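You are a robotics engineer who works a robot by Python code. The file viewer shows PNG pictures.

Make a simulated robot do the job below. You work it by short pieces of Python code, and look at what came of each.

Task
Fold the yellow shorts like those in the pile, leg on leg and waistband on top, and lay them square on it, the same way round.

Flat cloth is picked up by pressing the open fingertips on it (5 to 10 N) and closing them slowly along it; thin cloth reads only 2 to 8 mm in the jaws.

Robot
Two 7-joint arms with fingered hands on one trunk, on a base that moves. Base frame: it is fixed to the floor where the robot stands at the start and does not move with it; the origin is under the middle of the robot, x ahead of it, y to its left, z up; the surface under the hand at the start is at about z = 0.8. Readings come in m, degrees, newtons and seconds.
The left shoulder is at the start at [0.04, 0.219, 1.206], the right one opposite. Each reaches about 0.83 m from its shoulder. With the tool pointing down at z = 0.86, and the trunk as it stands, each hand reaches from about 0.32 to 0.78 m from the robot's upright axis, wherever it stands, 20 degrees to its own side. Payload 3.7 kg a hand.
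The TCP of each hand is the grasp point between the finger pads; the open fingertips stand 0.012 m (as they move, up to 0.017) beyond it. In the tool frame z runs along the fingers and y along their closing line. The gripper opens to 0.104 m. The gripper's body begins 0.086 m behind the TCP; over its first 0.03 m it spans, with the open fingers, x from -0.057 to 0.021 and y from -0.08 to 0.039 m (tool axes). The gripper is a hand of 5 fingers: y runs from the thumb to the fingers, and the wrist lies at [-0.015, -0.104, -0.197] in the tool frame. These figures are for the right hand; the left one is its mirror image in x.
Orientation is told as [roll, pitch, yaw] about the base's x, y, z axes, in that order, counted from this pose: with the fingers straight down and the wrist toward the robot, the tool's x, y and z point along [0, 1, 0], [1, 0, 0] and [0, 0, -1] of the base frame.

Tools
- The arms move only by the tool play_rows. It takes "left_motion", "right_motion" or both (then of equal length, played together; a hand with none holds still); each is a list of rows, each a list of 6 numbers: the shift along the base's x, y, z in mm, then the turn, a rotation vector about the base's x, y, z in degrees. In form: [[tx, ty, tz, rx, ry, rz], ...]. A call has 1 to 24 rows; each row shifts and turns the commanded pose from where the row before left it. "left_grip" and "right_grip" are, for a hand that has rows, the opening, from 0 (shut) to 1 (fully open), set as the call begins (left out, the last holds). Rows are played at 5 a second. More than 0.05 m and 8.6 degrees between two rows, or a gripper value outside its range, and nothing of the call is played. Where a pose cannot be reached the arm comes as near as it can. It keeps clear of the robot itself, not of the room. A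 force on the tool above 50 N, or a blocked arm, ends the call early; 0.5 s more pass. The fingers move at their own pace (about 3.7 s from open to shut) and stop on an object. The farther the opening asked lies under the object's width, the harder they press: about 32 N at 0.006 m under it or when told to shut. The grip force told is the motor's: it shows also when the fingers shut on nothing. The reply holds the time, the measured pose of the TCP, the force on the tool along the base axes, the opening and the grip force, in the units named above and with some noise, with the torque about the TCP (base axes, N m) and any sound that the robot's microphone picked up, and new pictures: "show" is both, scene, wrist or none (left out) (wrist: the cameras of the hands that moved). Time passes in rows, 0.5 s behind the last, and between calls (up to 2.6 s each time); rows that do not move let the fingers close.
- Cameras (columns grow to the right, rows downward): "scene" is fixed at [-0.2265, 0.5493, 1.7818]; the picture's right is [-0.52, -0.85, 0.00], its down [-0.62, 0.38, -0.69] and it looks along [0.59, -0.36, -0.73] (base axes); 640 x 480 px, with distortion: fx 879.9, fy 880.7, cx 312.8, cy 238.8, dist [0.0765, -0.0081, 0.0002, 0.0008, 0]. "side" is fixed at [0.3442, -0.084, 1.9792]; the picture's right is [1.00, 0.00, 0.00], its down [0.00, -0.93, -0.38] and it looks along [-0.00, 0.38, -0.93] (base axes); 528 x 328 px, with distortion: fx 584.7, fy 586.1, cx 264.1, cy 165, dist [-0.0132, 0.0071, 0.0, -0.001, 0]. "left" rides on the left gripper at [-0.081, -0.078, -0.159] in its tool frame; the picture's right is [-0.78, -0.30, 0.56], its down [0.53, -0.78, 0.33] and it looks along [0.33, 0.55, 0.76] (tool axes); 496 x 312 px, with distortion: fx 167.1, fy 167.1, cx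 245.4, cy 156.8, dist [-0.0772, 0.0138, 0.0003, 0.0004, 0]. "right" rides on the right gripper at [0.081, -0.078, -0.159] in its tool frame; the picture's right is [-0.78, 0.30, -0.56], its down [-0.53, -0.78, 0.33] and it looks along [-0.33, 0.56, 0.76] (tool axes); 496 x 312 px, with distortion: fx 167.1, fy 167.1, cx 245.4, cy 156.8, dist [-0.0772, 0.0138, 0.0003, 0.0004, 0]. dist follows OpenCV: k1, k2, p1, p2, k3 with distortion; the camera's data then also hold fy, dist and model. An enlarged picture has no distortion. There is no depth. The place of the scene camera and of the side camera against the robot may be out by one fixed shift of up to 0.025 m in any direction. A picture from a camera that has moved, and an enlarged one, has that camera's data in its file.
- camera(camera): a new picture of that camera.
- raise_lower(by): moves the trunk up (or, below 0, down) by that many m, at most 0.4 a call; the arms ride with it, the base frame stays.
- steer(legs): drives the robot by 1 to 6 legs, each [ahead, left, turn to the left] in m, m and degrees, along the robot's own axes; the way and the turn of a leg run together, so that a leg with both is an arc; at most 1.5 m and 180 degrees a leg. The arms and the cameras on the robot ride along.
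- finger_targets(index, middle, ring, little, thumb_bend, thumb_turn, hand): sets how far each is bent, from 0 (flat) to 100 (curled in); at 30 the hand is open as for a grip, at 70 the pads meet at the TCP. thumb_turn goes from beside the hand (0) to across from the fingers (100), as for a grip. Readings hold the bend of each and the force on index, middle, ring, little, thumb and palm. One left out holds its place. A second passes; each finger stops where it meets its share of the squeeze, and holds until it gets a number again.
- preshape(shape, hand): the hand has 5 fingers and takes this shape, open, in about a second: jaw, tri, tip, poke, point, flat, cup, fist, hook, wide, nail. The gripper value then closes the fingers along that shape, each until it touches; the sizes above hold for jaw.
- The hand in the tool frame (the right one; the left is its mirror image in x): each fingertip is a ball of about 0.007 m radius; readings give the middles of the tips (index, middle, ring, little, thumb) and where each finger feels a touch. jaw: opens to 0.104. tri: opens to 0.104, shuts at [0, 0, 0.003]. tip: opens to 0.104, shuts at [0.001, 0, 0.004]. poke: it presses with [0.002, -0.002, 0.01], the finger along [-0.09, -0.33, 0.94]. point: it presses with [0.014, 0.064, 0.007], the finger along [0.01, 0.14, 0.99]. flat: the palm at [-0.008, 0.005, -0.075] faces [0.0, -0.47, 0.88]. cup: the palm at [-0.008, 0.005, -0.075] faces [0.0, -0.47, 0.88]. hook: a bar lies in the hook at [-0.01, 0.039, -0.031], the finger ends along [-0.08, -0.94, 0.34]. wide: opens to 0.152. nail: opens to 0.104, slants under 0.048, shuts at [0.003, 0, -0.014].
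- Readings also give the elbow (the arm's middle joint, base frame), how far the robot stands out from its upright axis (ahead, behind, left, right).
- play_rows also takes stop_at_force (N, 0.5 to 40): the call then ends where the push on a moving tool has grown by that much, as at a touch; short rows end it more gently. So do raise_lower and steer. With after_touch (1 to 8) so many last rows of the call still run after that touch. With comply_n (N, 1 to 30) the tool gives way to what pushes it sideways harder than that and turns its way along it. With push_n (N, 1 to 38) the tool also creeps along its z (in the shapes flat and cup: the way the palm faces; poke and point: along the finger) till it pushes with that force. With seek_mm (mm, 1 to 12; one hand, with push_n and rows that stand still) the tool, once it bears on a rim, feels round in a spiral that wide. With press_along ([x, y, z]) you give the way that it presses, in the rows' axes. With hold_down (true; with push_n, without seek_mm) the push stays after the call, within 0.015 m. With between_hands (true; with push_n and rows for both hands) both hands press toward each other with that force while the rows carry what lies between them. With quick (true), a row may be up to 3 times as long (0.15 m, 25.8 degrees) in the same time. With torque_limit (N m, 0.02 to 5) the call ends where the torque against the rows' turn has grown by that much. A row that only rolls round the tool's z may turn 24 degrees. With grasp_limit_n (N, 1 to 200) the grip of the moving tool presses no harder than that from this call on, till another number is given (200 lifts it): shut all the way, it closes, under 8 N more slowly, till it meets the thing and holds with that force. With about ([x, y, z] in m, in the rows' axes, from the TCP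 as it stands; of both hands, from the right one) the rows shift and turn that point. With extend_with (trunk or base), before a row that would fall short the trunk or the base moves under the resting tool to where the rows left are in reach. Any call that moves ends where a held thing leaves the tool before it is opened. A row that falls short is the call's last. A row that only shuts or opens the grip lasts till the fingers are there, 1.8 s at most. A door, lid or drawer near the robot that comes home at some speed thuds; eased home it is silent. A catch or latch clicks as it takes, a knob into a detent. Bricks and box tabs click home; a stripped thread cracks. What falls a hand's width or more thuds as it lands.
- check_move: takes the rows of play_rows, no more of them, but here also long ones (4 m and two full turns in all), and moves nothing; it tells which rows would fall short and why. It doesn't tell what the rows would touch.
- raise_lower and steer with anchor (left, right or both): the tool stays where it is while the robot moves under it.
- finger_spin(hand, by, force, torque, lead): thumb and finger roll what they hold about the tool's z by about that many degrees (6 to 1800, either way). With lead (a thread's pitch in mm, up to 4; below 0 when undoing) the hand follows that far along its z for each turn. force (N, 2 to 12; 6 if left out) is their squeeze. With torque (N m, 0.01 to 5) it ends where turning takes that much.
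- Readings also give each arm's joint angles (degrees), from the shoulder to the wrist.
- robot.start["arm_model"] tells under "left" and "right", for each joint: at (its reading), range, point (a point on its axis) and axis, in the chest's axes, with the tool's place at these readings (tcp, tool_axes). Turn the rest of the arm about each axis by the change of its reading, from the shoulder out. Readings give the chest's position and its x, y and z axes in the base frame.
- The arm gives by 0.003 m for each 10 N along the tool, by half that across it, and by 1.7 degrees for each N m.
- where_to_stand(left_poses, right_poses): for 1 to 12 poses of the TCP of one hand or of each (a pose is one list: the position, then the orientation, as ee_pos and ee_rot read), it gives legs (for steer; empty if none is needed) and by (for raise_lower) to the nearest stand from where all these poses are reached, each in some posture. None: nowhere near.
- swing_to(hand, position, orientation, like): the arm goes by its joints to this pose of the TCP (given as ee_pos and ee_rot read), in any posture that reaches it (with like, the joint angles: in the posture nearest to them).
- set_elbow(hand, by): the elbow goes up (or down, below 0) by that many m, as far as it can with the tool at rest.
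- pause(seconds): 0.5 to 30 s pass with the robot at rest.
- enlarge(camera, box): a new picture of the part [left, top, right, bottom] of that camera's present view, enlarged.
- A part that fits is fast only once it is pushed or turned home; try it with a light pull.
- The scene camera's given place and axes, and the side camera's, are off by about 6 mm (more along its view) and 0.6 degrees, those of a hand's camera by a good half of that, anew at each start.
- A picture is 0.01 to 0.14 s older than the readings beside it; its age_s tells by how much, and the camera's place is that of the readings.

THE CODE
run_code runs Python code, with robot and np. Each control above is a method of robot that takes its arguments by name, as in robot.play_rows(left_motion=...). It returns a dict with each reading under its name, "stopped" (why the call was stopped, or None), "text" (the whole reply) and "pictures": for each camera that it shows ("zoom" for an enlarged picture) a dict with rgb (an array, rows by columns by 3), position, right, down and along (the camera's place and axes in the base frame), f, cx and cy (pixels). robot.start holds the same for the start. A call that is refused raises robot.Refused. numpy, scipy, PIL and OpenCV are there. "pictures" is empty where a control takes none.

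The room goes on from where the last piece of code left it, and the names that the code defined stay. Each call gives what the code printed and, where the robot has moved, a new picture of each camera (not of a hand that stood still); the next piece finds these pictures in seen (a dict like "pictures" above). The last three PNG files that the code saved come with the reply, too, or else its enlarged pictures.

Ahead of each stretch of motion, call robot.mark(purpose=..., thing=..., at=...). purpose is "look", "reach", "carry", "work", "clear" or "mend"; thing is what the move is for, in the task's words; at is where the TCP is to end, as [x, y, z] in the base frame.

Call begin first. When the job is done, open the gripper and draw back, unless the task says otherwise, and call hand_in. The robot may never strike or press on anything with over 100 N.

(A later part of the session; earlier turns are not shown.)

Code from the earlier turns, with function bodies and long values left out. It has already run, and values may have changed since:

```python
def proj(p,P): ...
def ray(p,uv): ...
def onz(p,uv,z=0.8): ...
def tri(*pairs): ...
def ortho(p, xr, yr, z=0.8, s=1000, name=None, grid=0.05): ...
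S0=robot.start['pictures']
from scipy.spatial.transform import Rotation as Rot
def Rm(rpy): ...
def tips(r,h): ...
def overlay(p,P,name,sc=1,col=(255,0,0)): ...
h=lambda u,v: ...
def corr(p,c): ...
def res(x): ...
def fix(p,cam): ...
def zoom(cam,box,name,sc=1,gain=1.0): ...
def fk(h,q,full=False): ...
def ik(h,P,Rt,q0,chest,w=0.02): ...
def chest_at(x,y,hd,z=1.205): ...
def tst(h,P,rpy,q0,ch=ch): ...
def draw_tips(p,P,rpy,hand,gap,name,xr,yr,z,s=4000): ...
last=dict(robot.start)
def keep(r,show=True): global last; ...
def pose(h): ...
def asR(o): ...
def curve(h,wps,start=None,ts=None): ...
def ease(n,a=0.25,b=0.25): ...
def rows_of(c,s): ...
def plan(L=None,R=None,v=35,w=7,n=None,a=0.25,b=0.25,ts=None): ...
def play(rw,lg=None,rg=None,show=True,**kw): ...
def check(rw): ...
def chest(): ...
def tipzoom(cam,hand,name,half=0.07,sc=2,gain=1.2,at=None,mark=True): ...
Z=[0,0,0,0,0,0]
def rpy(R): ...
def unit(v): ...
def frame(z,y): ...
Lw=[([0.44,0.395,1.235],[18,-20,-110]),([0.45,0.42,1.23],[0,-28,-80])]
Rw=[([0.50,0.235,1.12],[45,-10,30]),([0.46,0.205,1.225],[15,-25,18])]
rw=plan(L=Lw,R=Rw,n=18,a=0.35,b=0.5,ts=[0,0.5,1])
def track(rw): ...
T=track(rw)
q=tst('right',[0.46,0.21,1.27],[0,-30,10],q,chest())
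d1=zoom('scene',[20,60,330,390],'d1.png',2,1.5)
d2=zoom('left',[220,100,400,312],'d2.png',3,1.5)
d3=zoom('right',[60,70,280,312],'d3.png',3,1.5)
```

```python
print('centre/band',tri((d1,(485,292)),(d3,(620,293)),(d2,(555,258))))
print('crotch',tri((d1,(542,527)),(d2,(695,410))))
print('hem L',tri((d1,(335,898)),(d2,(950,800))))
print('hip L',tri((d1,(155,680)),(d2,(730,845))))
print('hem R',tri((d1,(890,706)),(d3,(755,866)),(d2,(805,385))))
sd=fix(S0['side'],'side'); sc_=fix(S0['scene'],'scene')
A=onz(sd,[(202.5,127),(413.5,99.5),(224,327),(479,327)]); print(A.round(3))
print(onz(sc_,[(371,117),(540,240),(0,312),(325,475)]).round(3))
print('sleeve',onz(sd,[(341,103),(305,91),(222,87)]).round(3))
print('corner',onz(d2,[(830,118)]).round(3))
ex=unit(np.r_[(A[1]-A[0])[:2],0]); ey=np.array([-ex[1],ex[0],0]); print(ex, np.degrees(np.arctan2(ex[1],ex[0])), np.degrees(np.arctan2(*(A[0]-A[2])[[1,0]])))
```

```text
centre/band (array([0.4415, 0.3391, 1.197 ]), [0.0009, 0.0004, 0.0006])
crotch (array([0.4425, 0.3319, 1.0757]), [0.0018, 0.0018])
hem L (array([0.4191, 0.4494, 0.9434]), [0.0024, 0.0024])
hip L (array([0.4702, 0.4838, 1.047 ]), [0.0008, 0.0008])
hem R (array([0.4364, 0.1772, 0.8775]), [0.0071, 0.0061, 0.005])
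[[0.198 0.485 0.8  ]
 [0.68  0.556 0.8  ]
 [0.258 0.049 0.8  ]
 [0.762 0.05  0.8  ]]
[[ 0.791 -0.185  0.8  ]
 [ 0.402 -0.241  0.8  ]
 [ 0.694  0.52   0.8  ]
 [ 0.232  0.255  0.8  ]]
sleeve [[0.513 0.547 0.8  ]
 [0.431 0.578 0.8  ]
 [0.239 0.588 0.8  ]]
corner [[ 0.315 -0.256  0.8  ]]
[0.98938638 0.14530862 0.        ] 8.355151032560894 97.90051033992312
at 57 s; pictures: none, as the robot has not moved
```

```python
O=np.array([0.198,0.485,0]); th=np.radians(8.1); ex=np.array([np.cos(th),np.sin(th),0]); ey=np.array([-ex[1],ex[0],0])
def TB(s,t,z): return O+s*ex+t*ey+np.array([0,0,z])
def toT(P): P=np.array(P); d=P-O; return np.stack([d@ex,d@ey,P[...,2]],-1).round(3)
PL,RL=pose('left'); PR,RR=pose('right')
m0=(PL+PR)/2; a0=np.arctan2(*(PL-PR)[[1,0]]); D=0.216
m1=TB(0.228,-0.02,1.195); a1_=np.radians(188.1)
Lw=[];Rw=[]
from scipy.spatial.transform import Slerp
sl=Slerp([0,1],Rot.from_matrix([RL,Rm([0,-25,-62])])); sr=Slerp([0,1],Rot.from_matrix([RR,Rm([10,-35,72])]))
for f in np.linspace(0,1,7)[1:]:
    m=m0+(m1-m0)*f; a=a0+(a1_-a0)*f; u=np.array([np.cos(a),np.sin(a),0])*D/2
    Lw.append((m+u,sl(f).as_matrix())); Rw.append((m-u,sr(f).as_matrix()))
rwA=plan(L=Lw,R=Rw,n=24,a=0.45,b=0.5,ts=np.linspace(0,1,7))
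check(rwA)
qL=last['left_joint angles']; qR=last['right_joint angles']
for i in(2,5):
    qL=tst('left',Lw[i][0].round(3).tolist(),rpy(Lw[i][1]).tolist(),qL,chest()); qR=tst('right',Rw[i][0].round(3).tolist(),rpy(Rw[i][1]).tolist(),qR,chest())
endL=(TB(0.12,-0.38,0.825),[0,-10,-65]); endR=(TB(0.336,-0.38,0.825),[8,-12,75])
qL=tst('left',endL[0].round(3).tolist(),endL[1],qL,chest()); qR=tst('right',endR[0].round(3).tolist(),endR[1],qR,chest())
rwB={h:rows_of(curve(h,[e],start=s),ease(12)) for h,e,s in(('left',endL,Lw[-1]),('right',endR,Rw[-1]))}
rwA12=plan(L=Lw,R=Rw,n=12,ts=np.linspace(0,1,7))
check({h:np.r_[rwA12[h],rwB[h]] for h in rwB})
```

```text
24 rows: every row is in reach
left fingertips at the last pose, as now bent (base frame): [[0.316, 0.474, 1.192], [0.335, 0.484, 1.192], [0.345, 0.494, 1.193], [0.357, 0.505, 1.206], [0.321, 0.486, 1.189]]
right fingertips at the last pose, as now bent (base frame): [[0.529, 0.521, 1.195], [0.546, 0.512, 1.19], [0.56, 0.507, 1.191], [0.576, 0.498, 1.2], [0.531, 0.508, 1.188]]
left [0.357, 0.474, 1.211] [0.1, -26.4, -71.1] [ 72.  59. -37.  96. 127. -79. -38.] err 0.0 0.0 elbow [0.09 0.72 1.17]
right [0.524, 0.336, 1.211] [13.8, -30.5, 44.4] [ 69.  11. -33.  91.  52. -70.  17.] err 0.0 0.0 elbow [ 0.33 -0.01  1.11]
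left [0.32, 0.482, 1.195] [0.0, -25.0, -62.0] [ 66.  72. -36. 110. 127. -68. -32.] err 0.0 0.0 elbow [0.02 0.74 1.18]
right [0.533, 0.513, 1.195] [10.0, -35.0, 72.0] [ 83. -18. -24.  35.  71. -58. -35.] err 0.0 0.0 elbow [0.3  0.14 1.18]
left [0.37, 0.126, 0.825] [0, -10, -65] [ 42.  11. -68.  92.  48. -51.  -7.] err 0.0 0.0 elbow [0.17 0.5  0.97]
right [0.584, 0.156, 0.825] [8, -12, 75] [ 58.  12. -23.  26.  76. -74. -77.] err 0.0 0.0 elbow [ 0.3  -0.02  1.05]
24 rows: every row is in reach
left fingertips at the last pose, as now bent (base frame): [[0.366, 0.119, 0.821], [0.385, 0.128, 0.821], [0.395, 0.136, 0.823], [0.41, 0.143, 0.836], [0.371, 0.131, 0.82]]
right fingertips at the last pose, as now bent (base frame): [[0.579, 0.164, 0.822], [0.596, 0.154, 0.819], [0.61, 0.15, 0.82], [0.627, 0.145, 0.831], [0.581, 0.149, 0.821]]
at 57 s; pictures: scene, side
```

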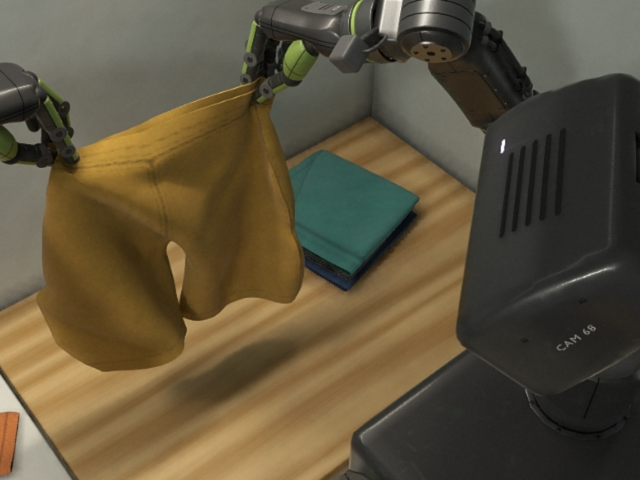

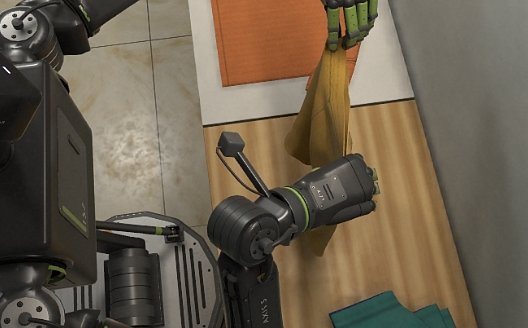

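```python
robot.mark(purpose='carry',thing='yellow shorts (lay them flat on the table)',at=endR[0].round(3).tolist())
r=play(rwA)
d1=zoom('side',[220,20,440,200],'d1.png',3,1.5)
d2=zoom('left',[200,100,420,312],'d2.png',2,1.5)
d3=zoom('right',[60,70,280,312],'d3.png',2,1.5)
```

```text
left [0.3208 0.4835 1.1944] [-0.3, -25.3, -61.8] F [3.8, 0.4, 0.4] gap 0.0 gf 32.0 ff [0.0, 0.0, 0.1, 0.0, 0.1, 0.0] 
   q [65.6, 72.0, -35.5, 110.5, 126.6, -67.9, -31.1] elb [0.0179, 0.7419, 1.1747]
right [0.5333 0.5141 1.1953] [10.2, -34.9, 72.2] F [-7.0, -0.5, -0.4] gap 0.0 gf 31.7 ff [0.1, 0.0, 0.0, 0.1, 0.1, 0.0] 
   q [87.3, -10.6, -49.4, 35.9, 96.9, -49.9, -33.9] elb [0.3161, 0.116, 1.2039]
t 62.3 stopped None base [-0.0497, 0.2082, 8.4] chest [-0.0478, 0.2125, 1.2052]
["left joints allow a turn about the tool's z of: [150.0, -220.0]", "right joints allow a turn about the tool's z of: [90.0, 0.0]"]
at 64 s; pictures: scene, right, left, side, d1.png, d2.png, d3.png
```

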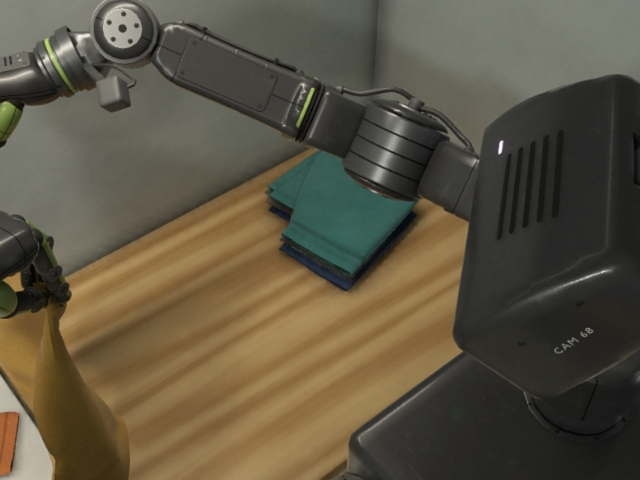

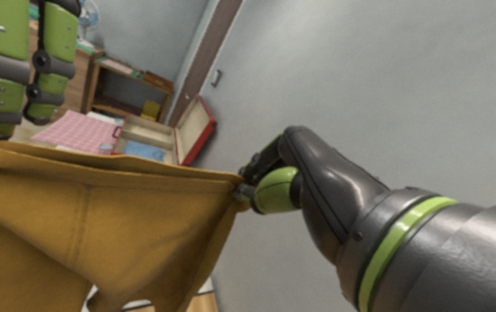

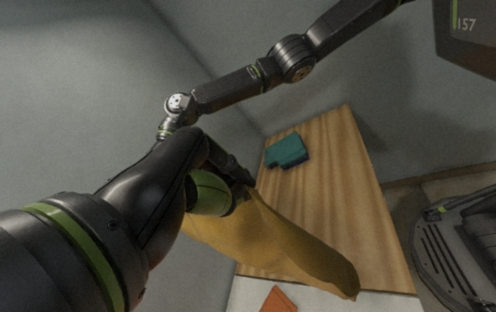

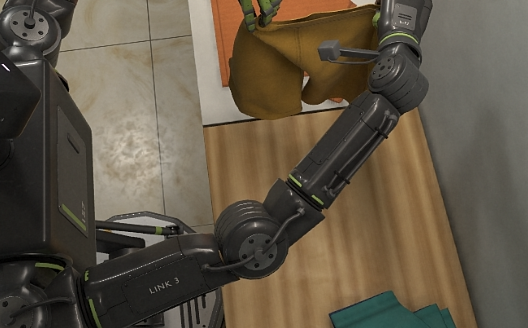

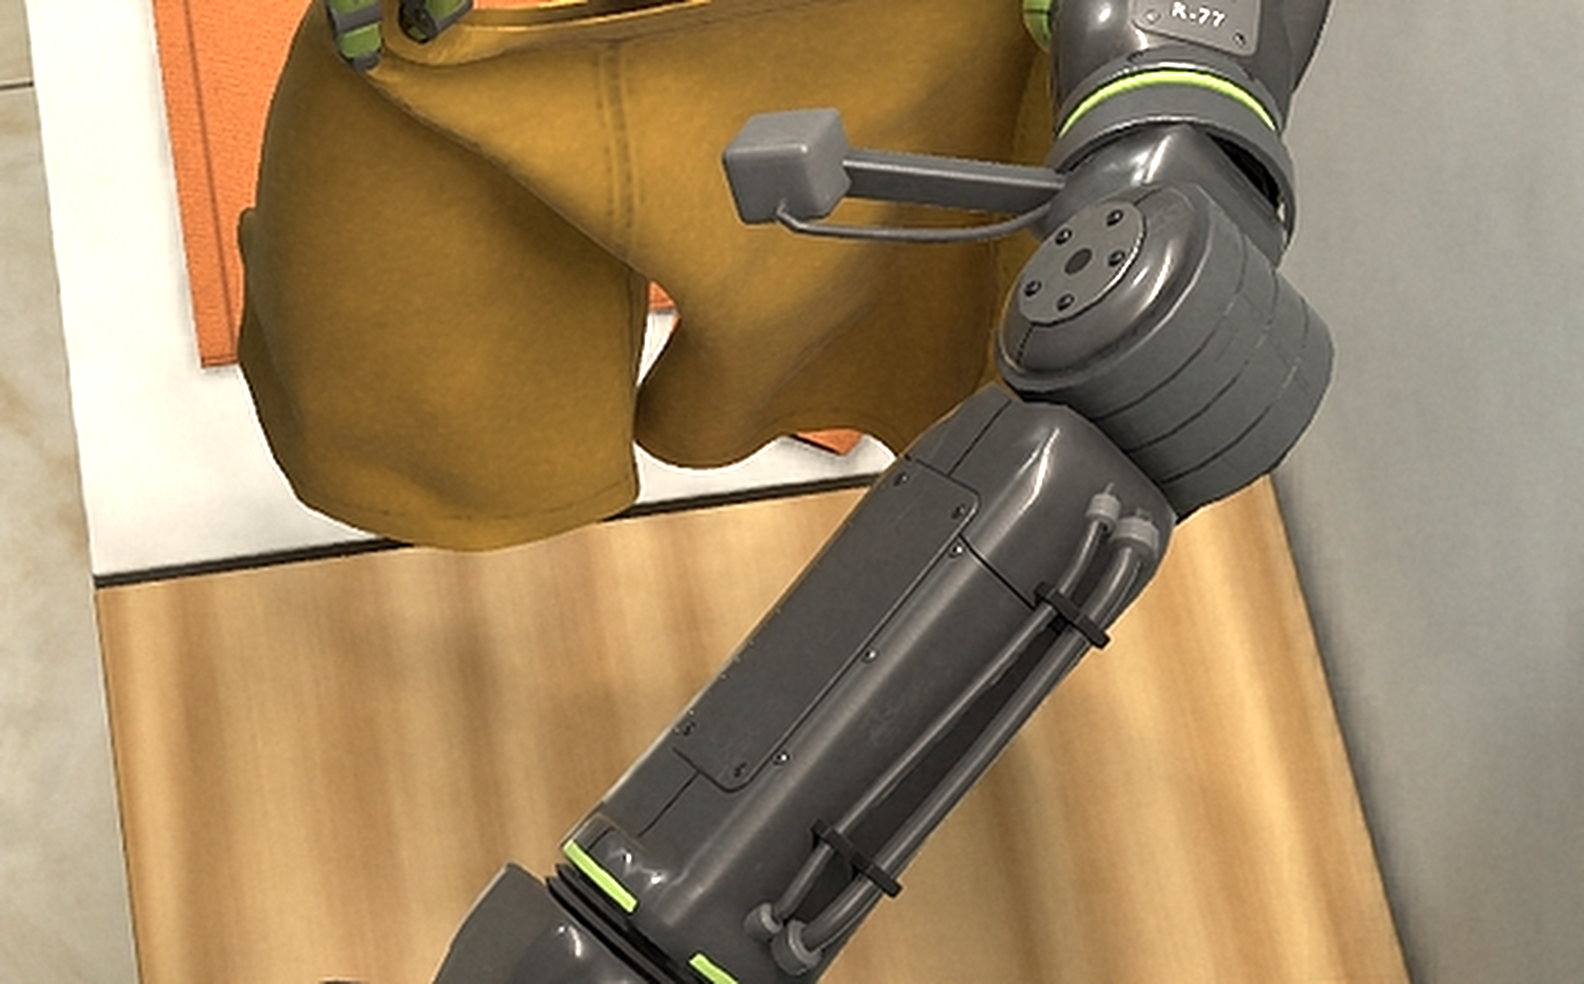

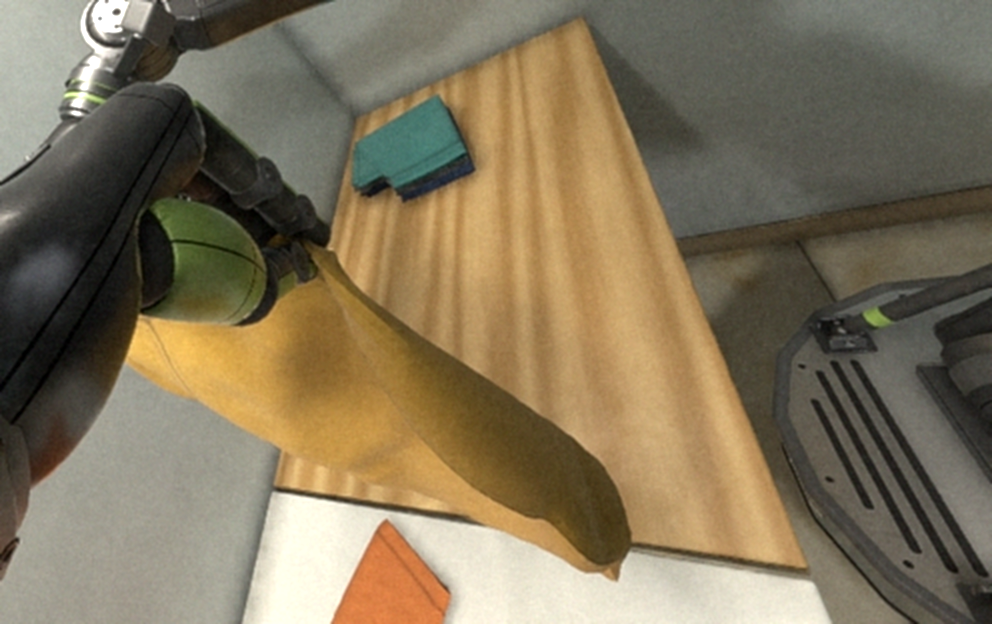

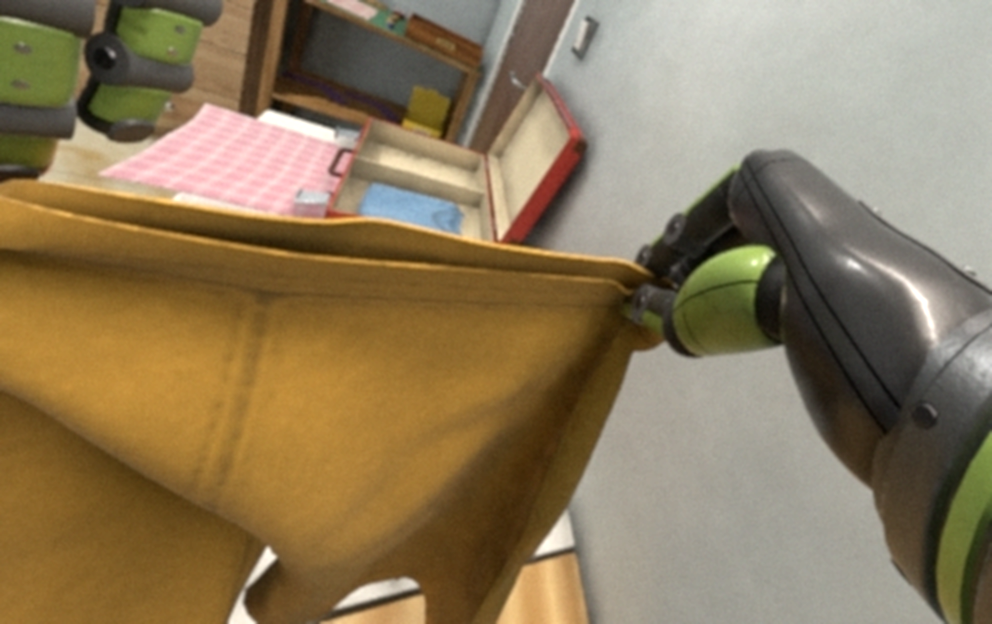

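```python
prof=[(-0.03,1.163),(-0.085,1.128),(-0.21,1.015),(-0.32,0.90),(-0.38,0.83)]
PL,RL=pose('left'); PR,RR=pose('right')
sl=Slerp([0,1],Rot.from_matrix([RL,Rm([0,-10,-70])])); sr=Slerp([0,1],Rot.from_matrix([RR,Rm([8,-10,76])]))
Lw=[];Rw=[]
for t,z in prof:
    f=(1.195-z)/(1.195-0.83)
    Lw.append((TB(0.122,t,z),sl(f).as_matrix())); Rw.append((TB(0.335,t,z),sr(f).as_matrix()))
rwB=plan(L=Lw,R=Rw,n=24,a=0.2,b=0.3)
check(rwB)
r=play(rwB)
def look(name_prefix='v',xr=(0.17,0.8),yr=(-0.15,0.6),z=0.805,s=1400,cams=('side','scene')):
    out={}
    for c in cams:
        p=fix(robot.camera(camera=c)['pictures'][c],c); H,W=p['rgb'].shape[:2]
        uv,_=proj(p,[[x,y,z] for x in xr for y in yr])
        box=[max(0,uv[:,0].min()),max(0,uv[:,1].min()),min(W,uv[:,0].max()),min(H,uv[:,1].max())]
        q=zoom(c,box,None); q=dict(q); q['rgb']=np.clip(q['rgb']*1.25,0,255).astype('u1')
        ortho(q,xr,yr,z=z,s=s,name=f'{name_prefix}_{c}.png'); out[c]=q
    return out
V=look(yr=(0.02,0.6))
```

```text
24 rows: every row is in reach
left fingertips at the last pose, as now bent (base frame): [[0.367, 0.118, 0.827], [0.386, 0.126, 0.827], [0.397, 0.133, 0.829], [0.412, 0.139, 0.842], [0.374, 0.13, 0.827]]
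right fingertips at the last pose, as now bent (base frame): [[0.578, 0.161, 0.827], [0.595, 0.151, 0.824], [0.61, 0.148, 0.825], [0.627, 0.144, 0.836], [0.58, 0.148, 0.826]]
left [0.3712 0.1241 0.8305] [0.2, -9.9, -70.2] F [1.4, 0.1, 0.5] gap 0.0 gf 31.7 ff [0.0, 0.0, 0.0, 0.0, 0.0, 0.0] 
   q [51.1, 12.2, -77.9, 89.8, 57.7, -45.1, -8.1] elb [0.194, 0.5149, 1.0121]
right [0.5845 0.1523 0.8292] [7.9, -10.3, 75.7] F [-2.9, 0.5, 0.4] gap 0.0 gf 31.7 ff [0.0, 0.1, 0.0, 0.0, 0.1, 0.0] 
   q [63.3, 18.3, -58.3, 27.6, 107.9, -66.8, -75.7] elb [0.3091, -0.043, 1.0769]
t 69.6 stopped None base [-0.0497, 0.2082, 8.4] chest [-0.0469, 0.2088, 1.2048]
["left joints allow a turn about the tool's z of: [100.0, -80.0]", "right joints allow a turn about the tool's z of: [150.0, 0.0]"]
at 70 s; pictures: scene, right, left, side, v_side.png, v_scene.png
```

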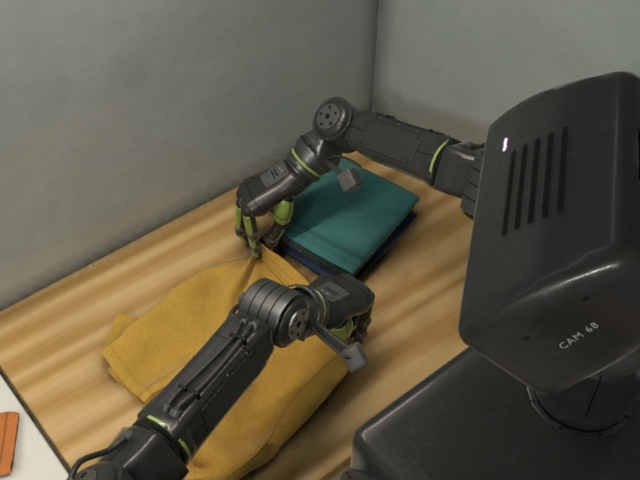

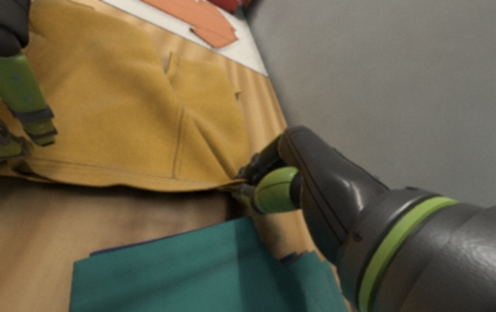

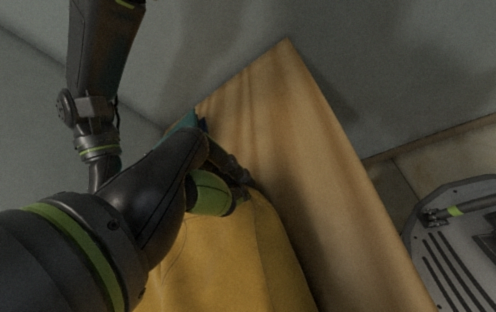

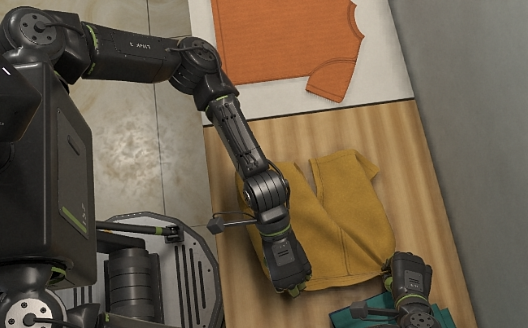

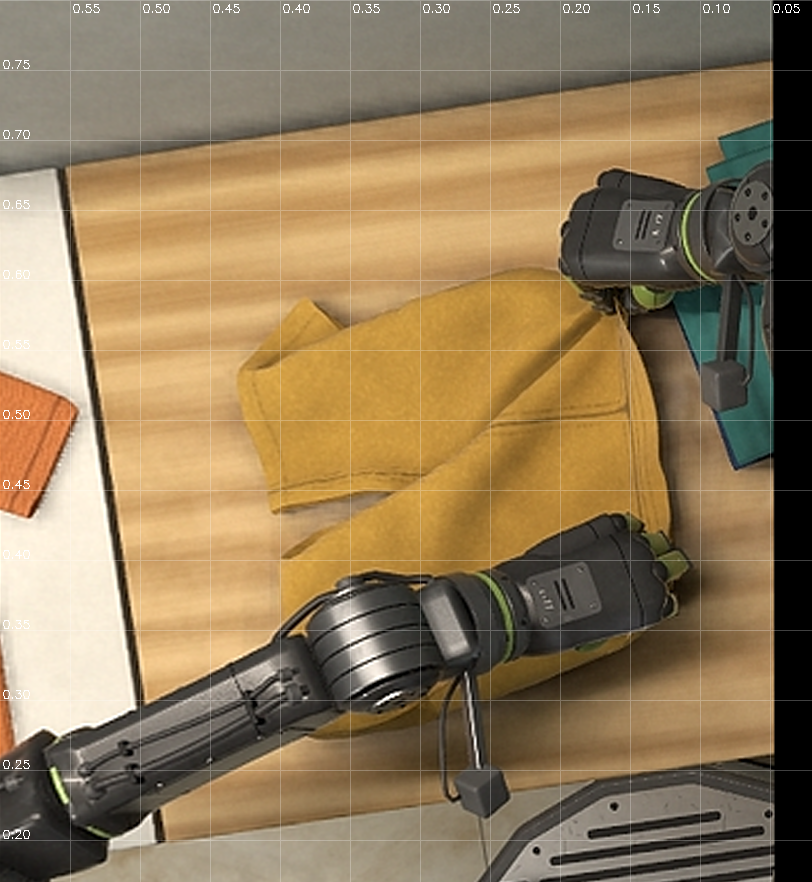

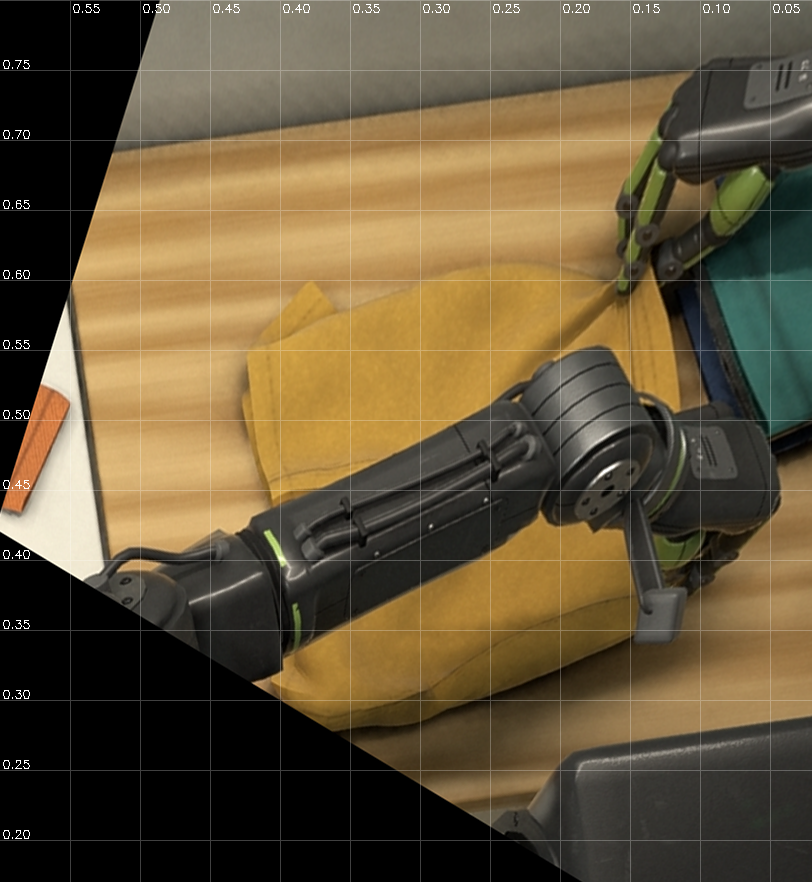

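```python
e1=zoom('left',[170,130,340,312],'e1.png',2,2.0)
e2=zoom('right',[130,30,300,230],'e2.png',3,1.5)
e3=zoom('scene',[90,240,290,420],'e3.png',2,1.4)
```

```text
at 70 s; pictures: e1.png, e2.png, e3.png
```

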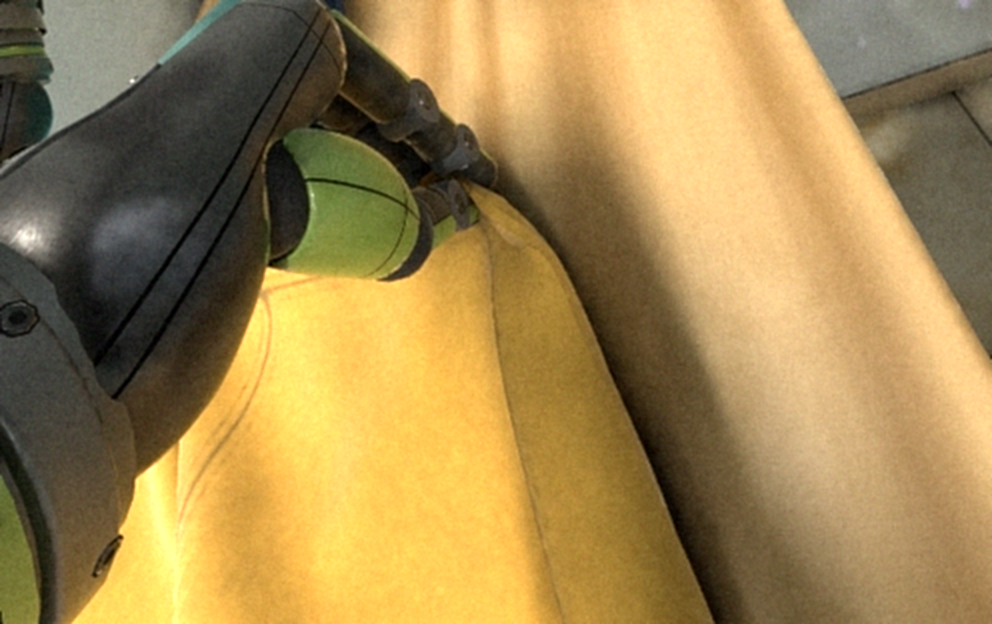

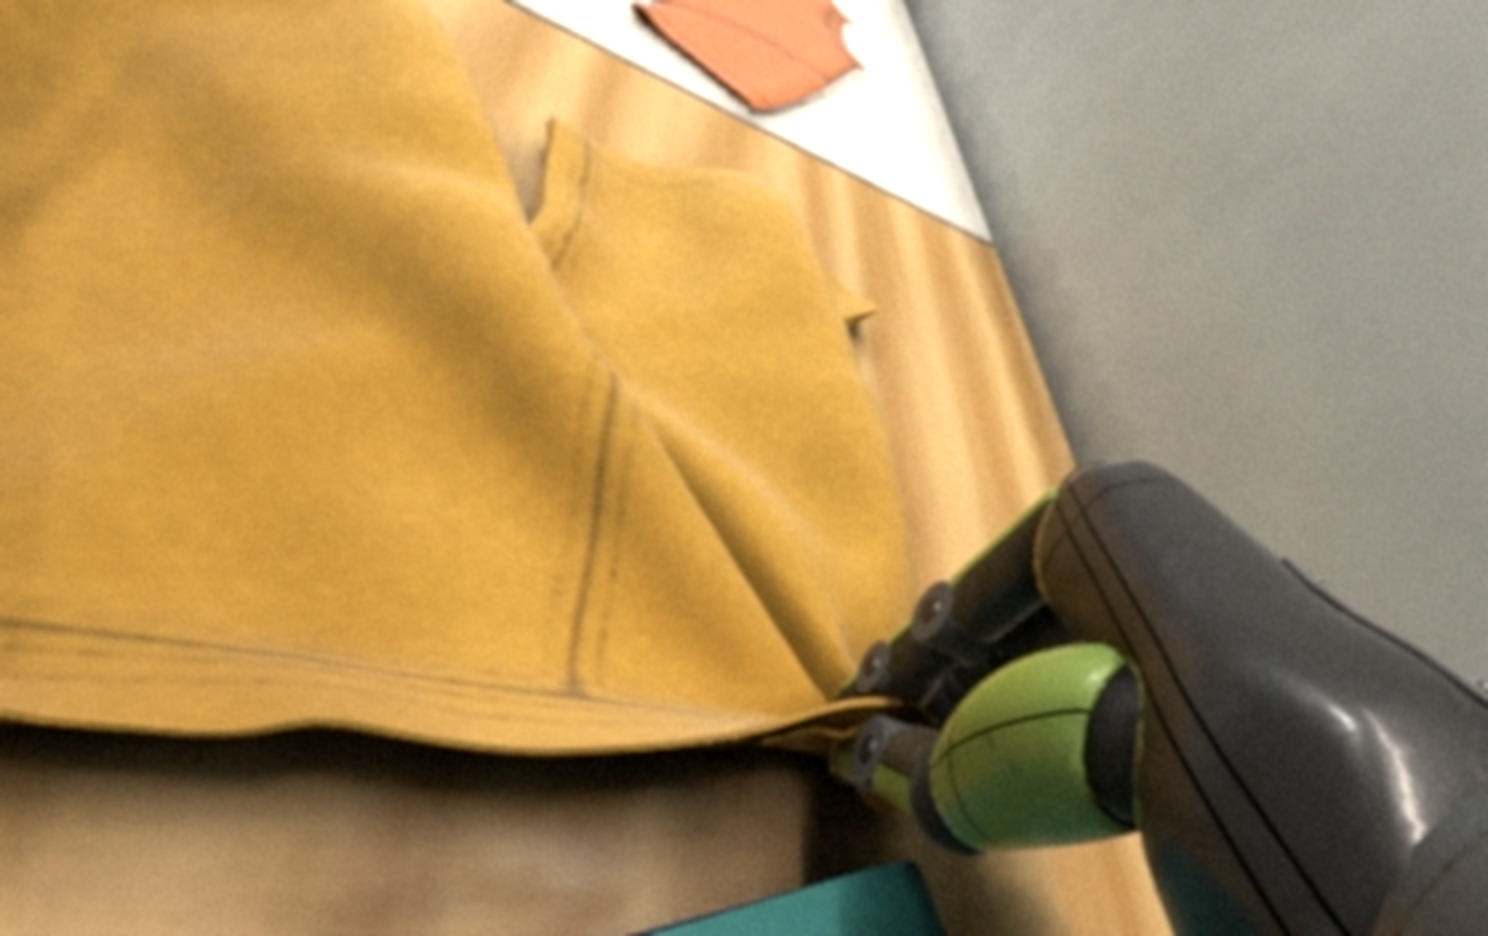

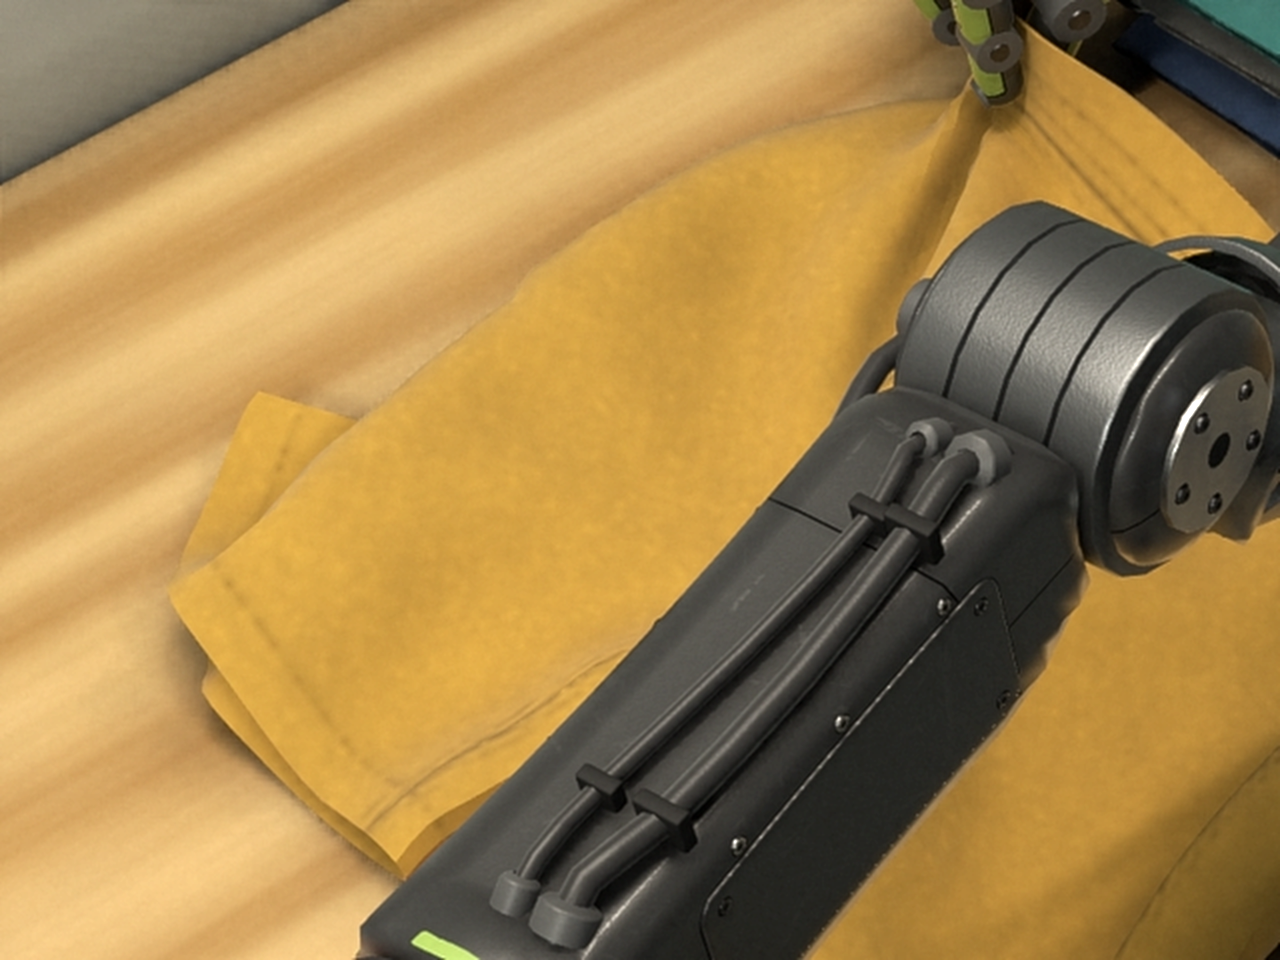

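```python
print(tri((e3,(259,392)),(e2,(877,313))))
robot.mark(purpose='clear',thing='near waist corner of the yellow shorts',at=[0.371,0.12,0.88])
r=play({'left':[Z]*4+[[0,-3,8,0,0,0],[0,-2,16,0,0,0]]},lg=0.3,show=False)
robot.mark(purpose='reach',thing='tucked leg corner of the yellow shorts',at=[0.575,0.385,0.815])
rw=plan(L=[([0.39,0.17,0.92],[0,-10,-60]),([0.50,0.40,0.93],[0,-5,-25]),([0.565,0.41,0.885],[0,-3,-10])],v=38,a=0.1)
r=play(rw)
V=look(yr=(0.02,0.6))
```

```text
(array([0.5893, 0.3791, 0.815 ]), [0.0013, 0.0013])
left [0.5658 0.4098 0.8857] [0.0, -2.9, -10.0] F [-0.2, -0.4, 0.2] gap 0.0317 gf 0.1 ff [0.0, 0.1, 0.0, 0.1, 0.1, 0.0] 
   q [60.6, 25.4, -63.3, 74.2, 43.7, -57.7, 27.5] elb [0.1969, 0.5889, 1.0679]
right [0.5849 0.1532 0.8296] [7.8, -10.3, 75.7] F [-1.4, 0.5, 0.2] gap 0.0 gf 32.5 ff [0.0, 0.0, 0.1, 0.0, 0.0, 0.0] 
   q [63.3, 18.5, -58.4, 28.1, 107.9, -66.7, -75.4] elb [0.3089, -0.0441, 1.0761]
t 76.9 stopped None base [-0.0497, 0.2082, 8.4] chest [-0.0465, 0.2097, 1.2041]
["left joints allow a turn about the tool's z of: [60.0, -100.0]"]
at 77 s; pictures: scene, left, side, v_side.png, v_scene.png
```

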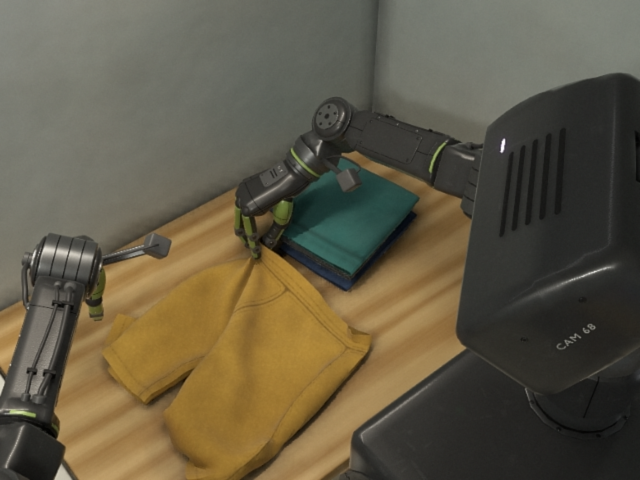

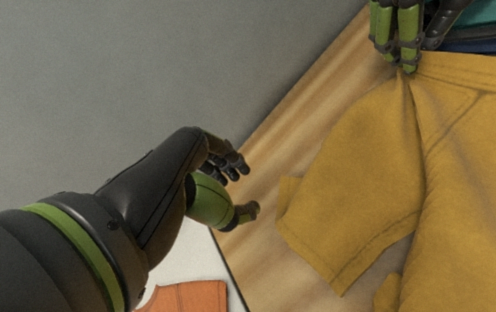

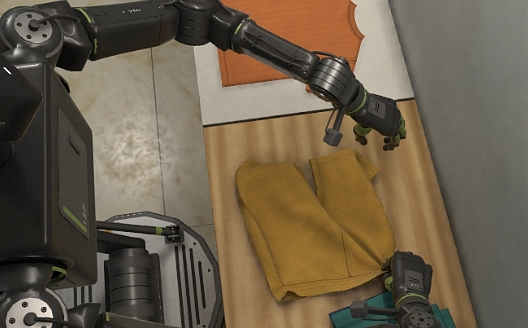

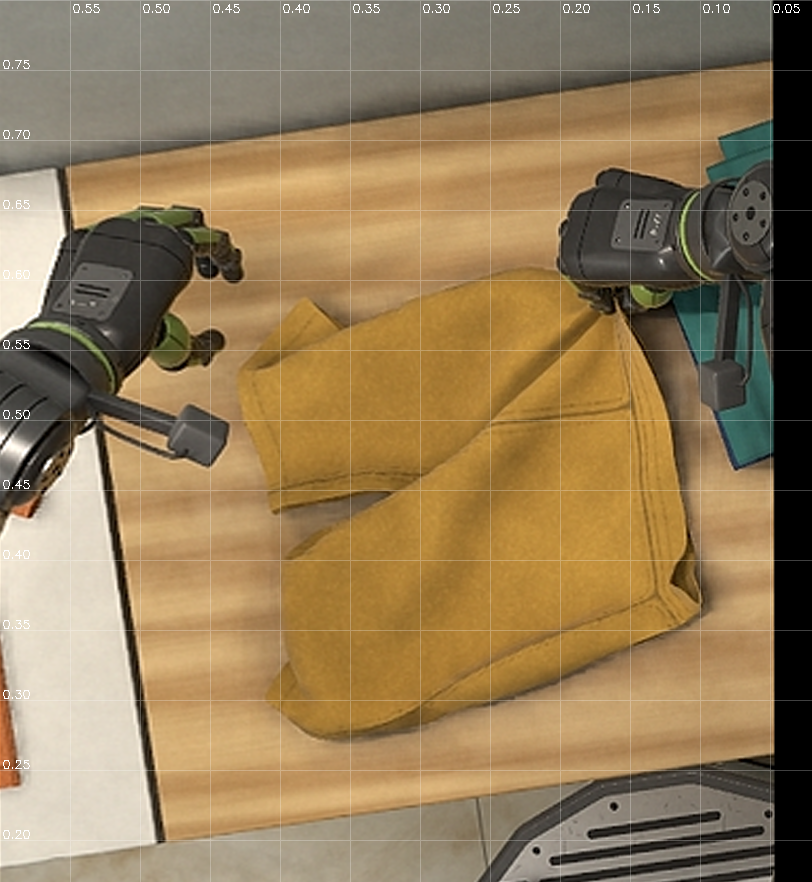

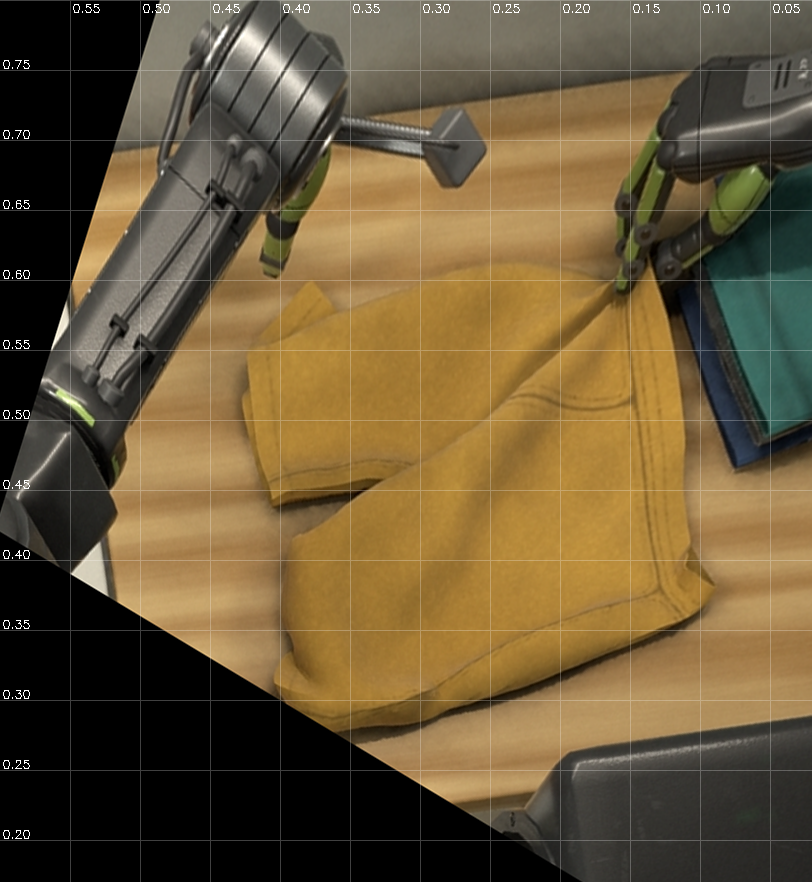

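```python
f1=zoom('side',[228,140,392,305],'f1.png',3,1.3)
f2=zoom('scene',[130,340,300,480],'f2.png',2,1.4)
f3=zoom('left',[255,110,470,312],'f3.png',3,1.4)
```

```text
at 77 s; pictures: f1.png, f2.png, f3.png
```

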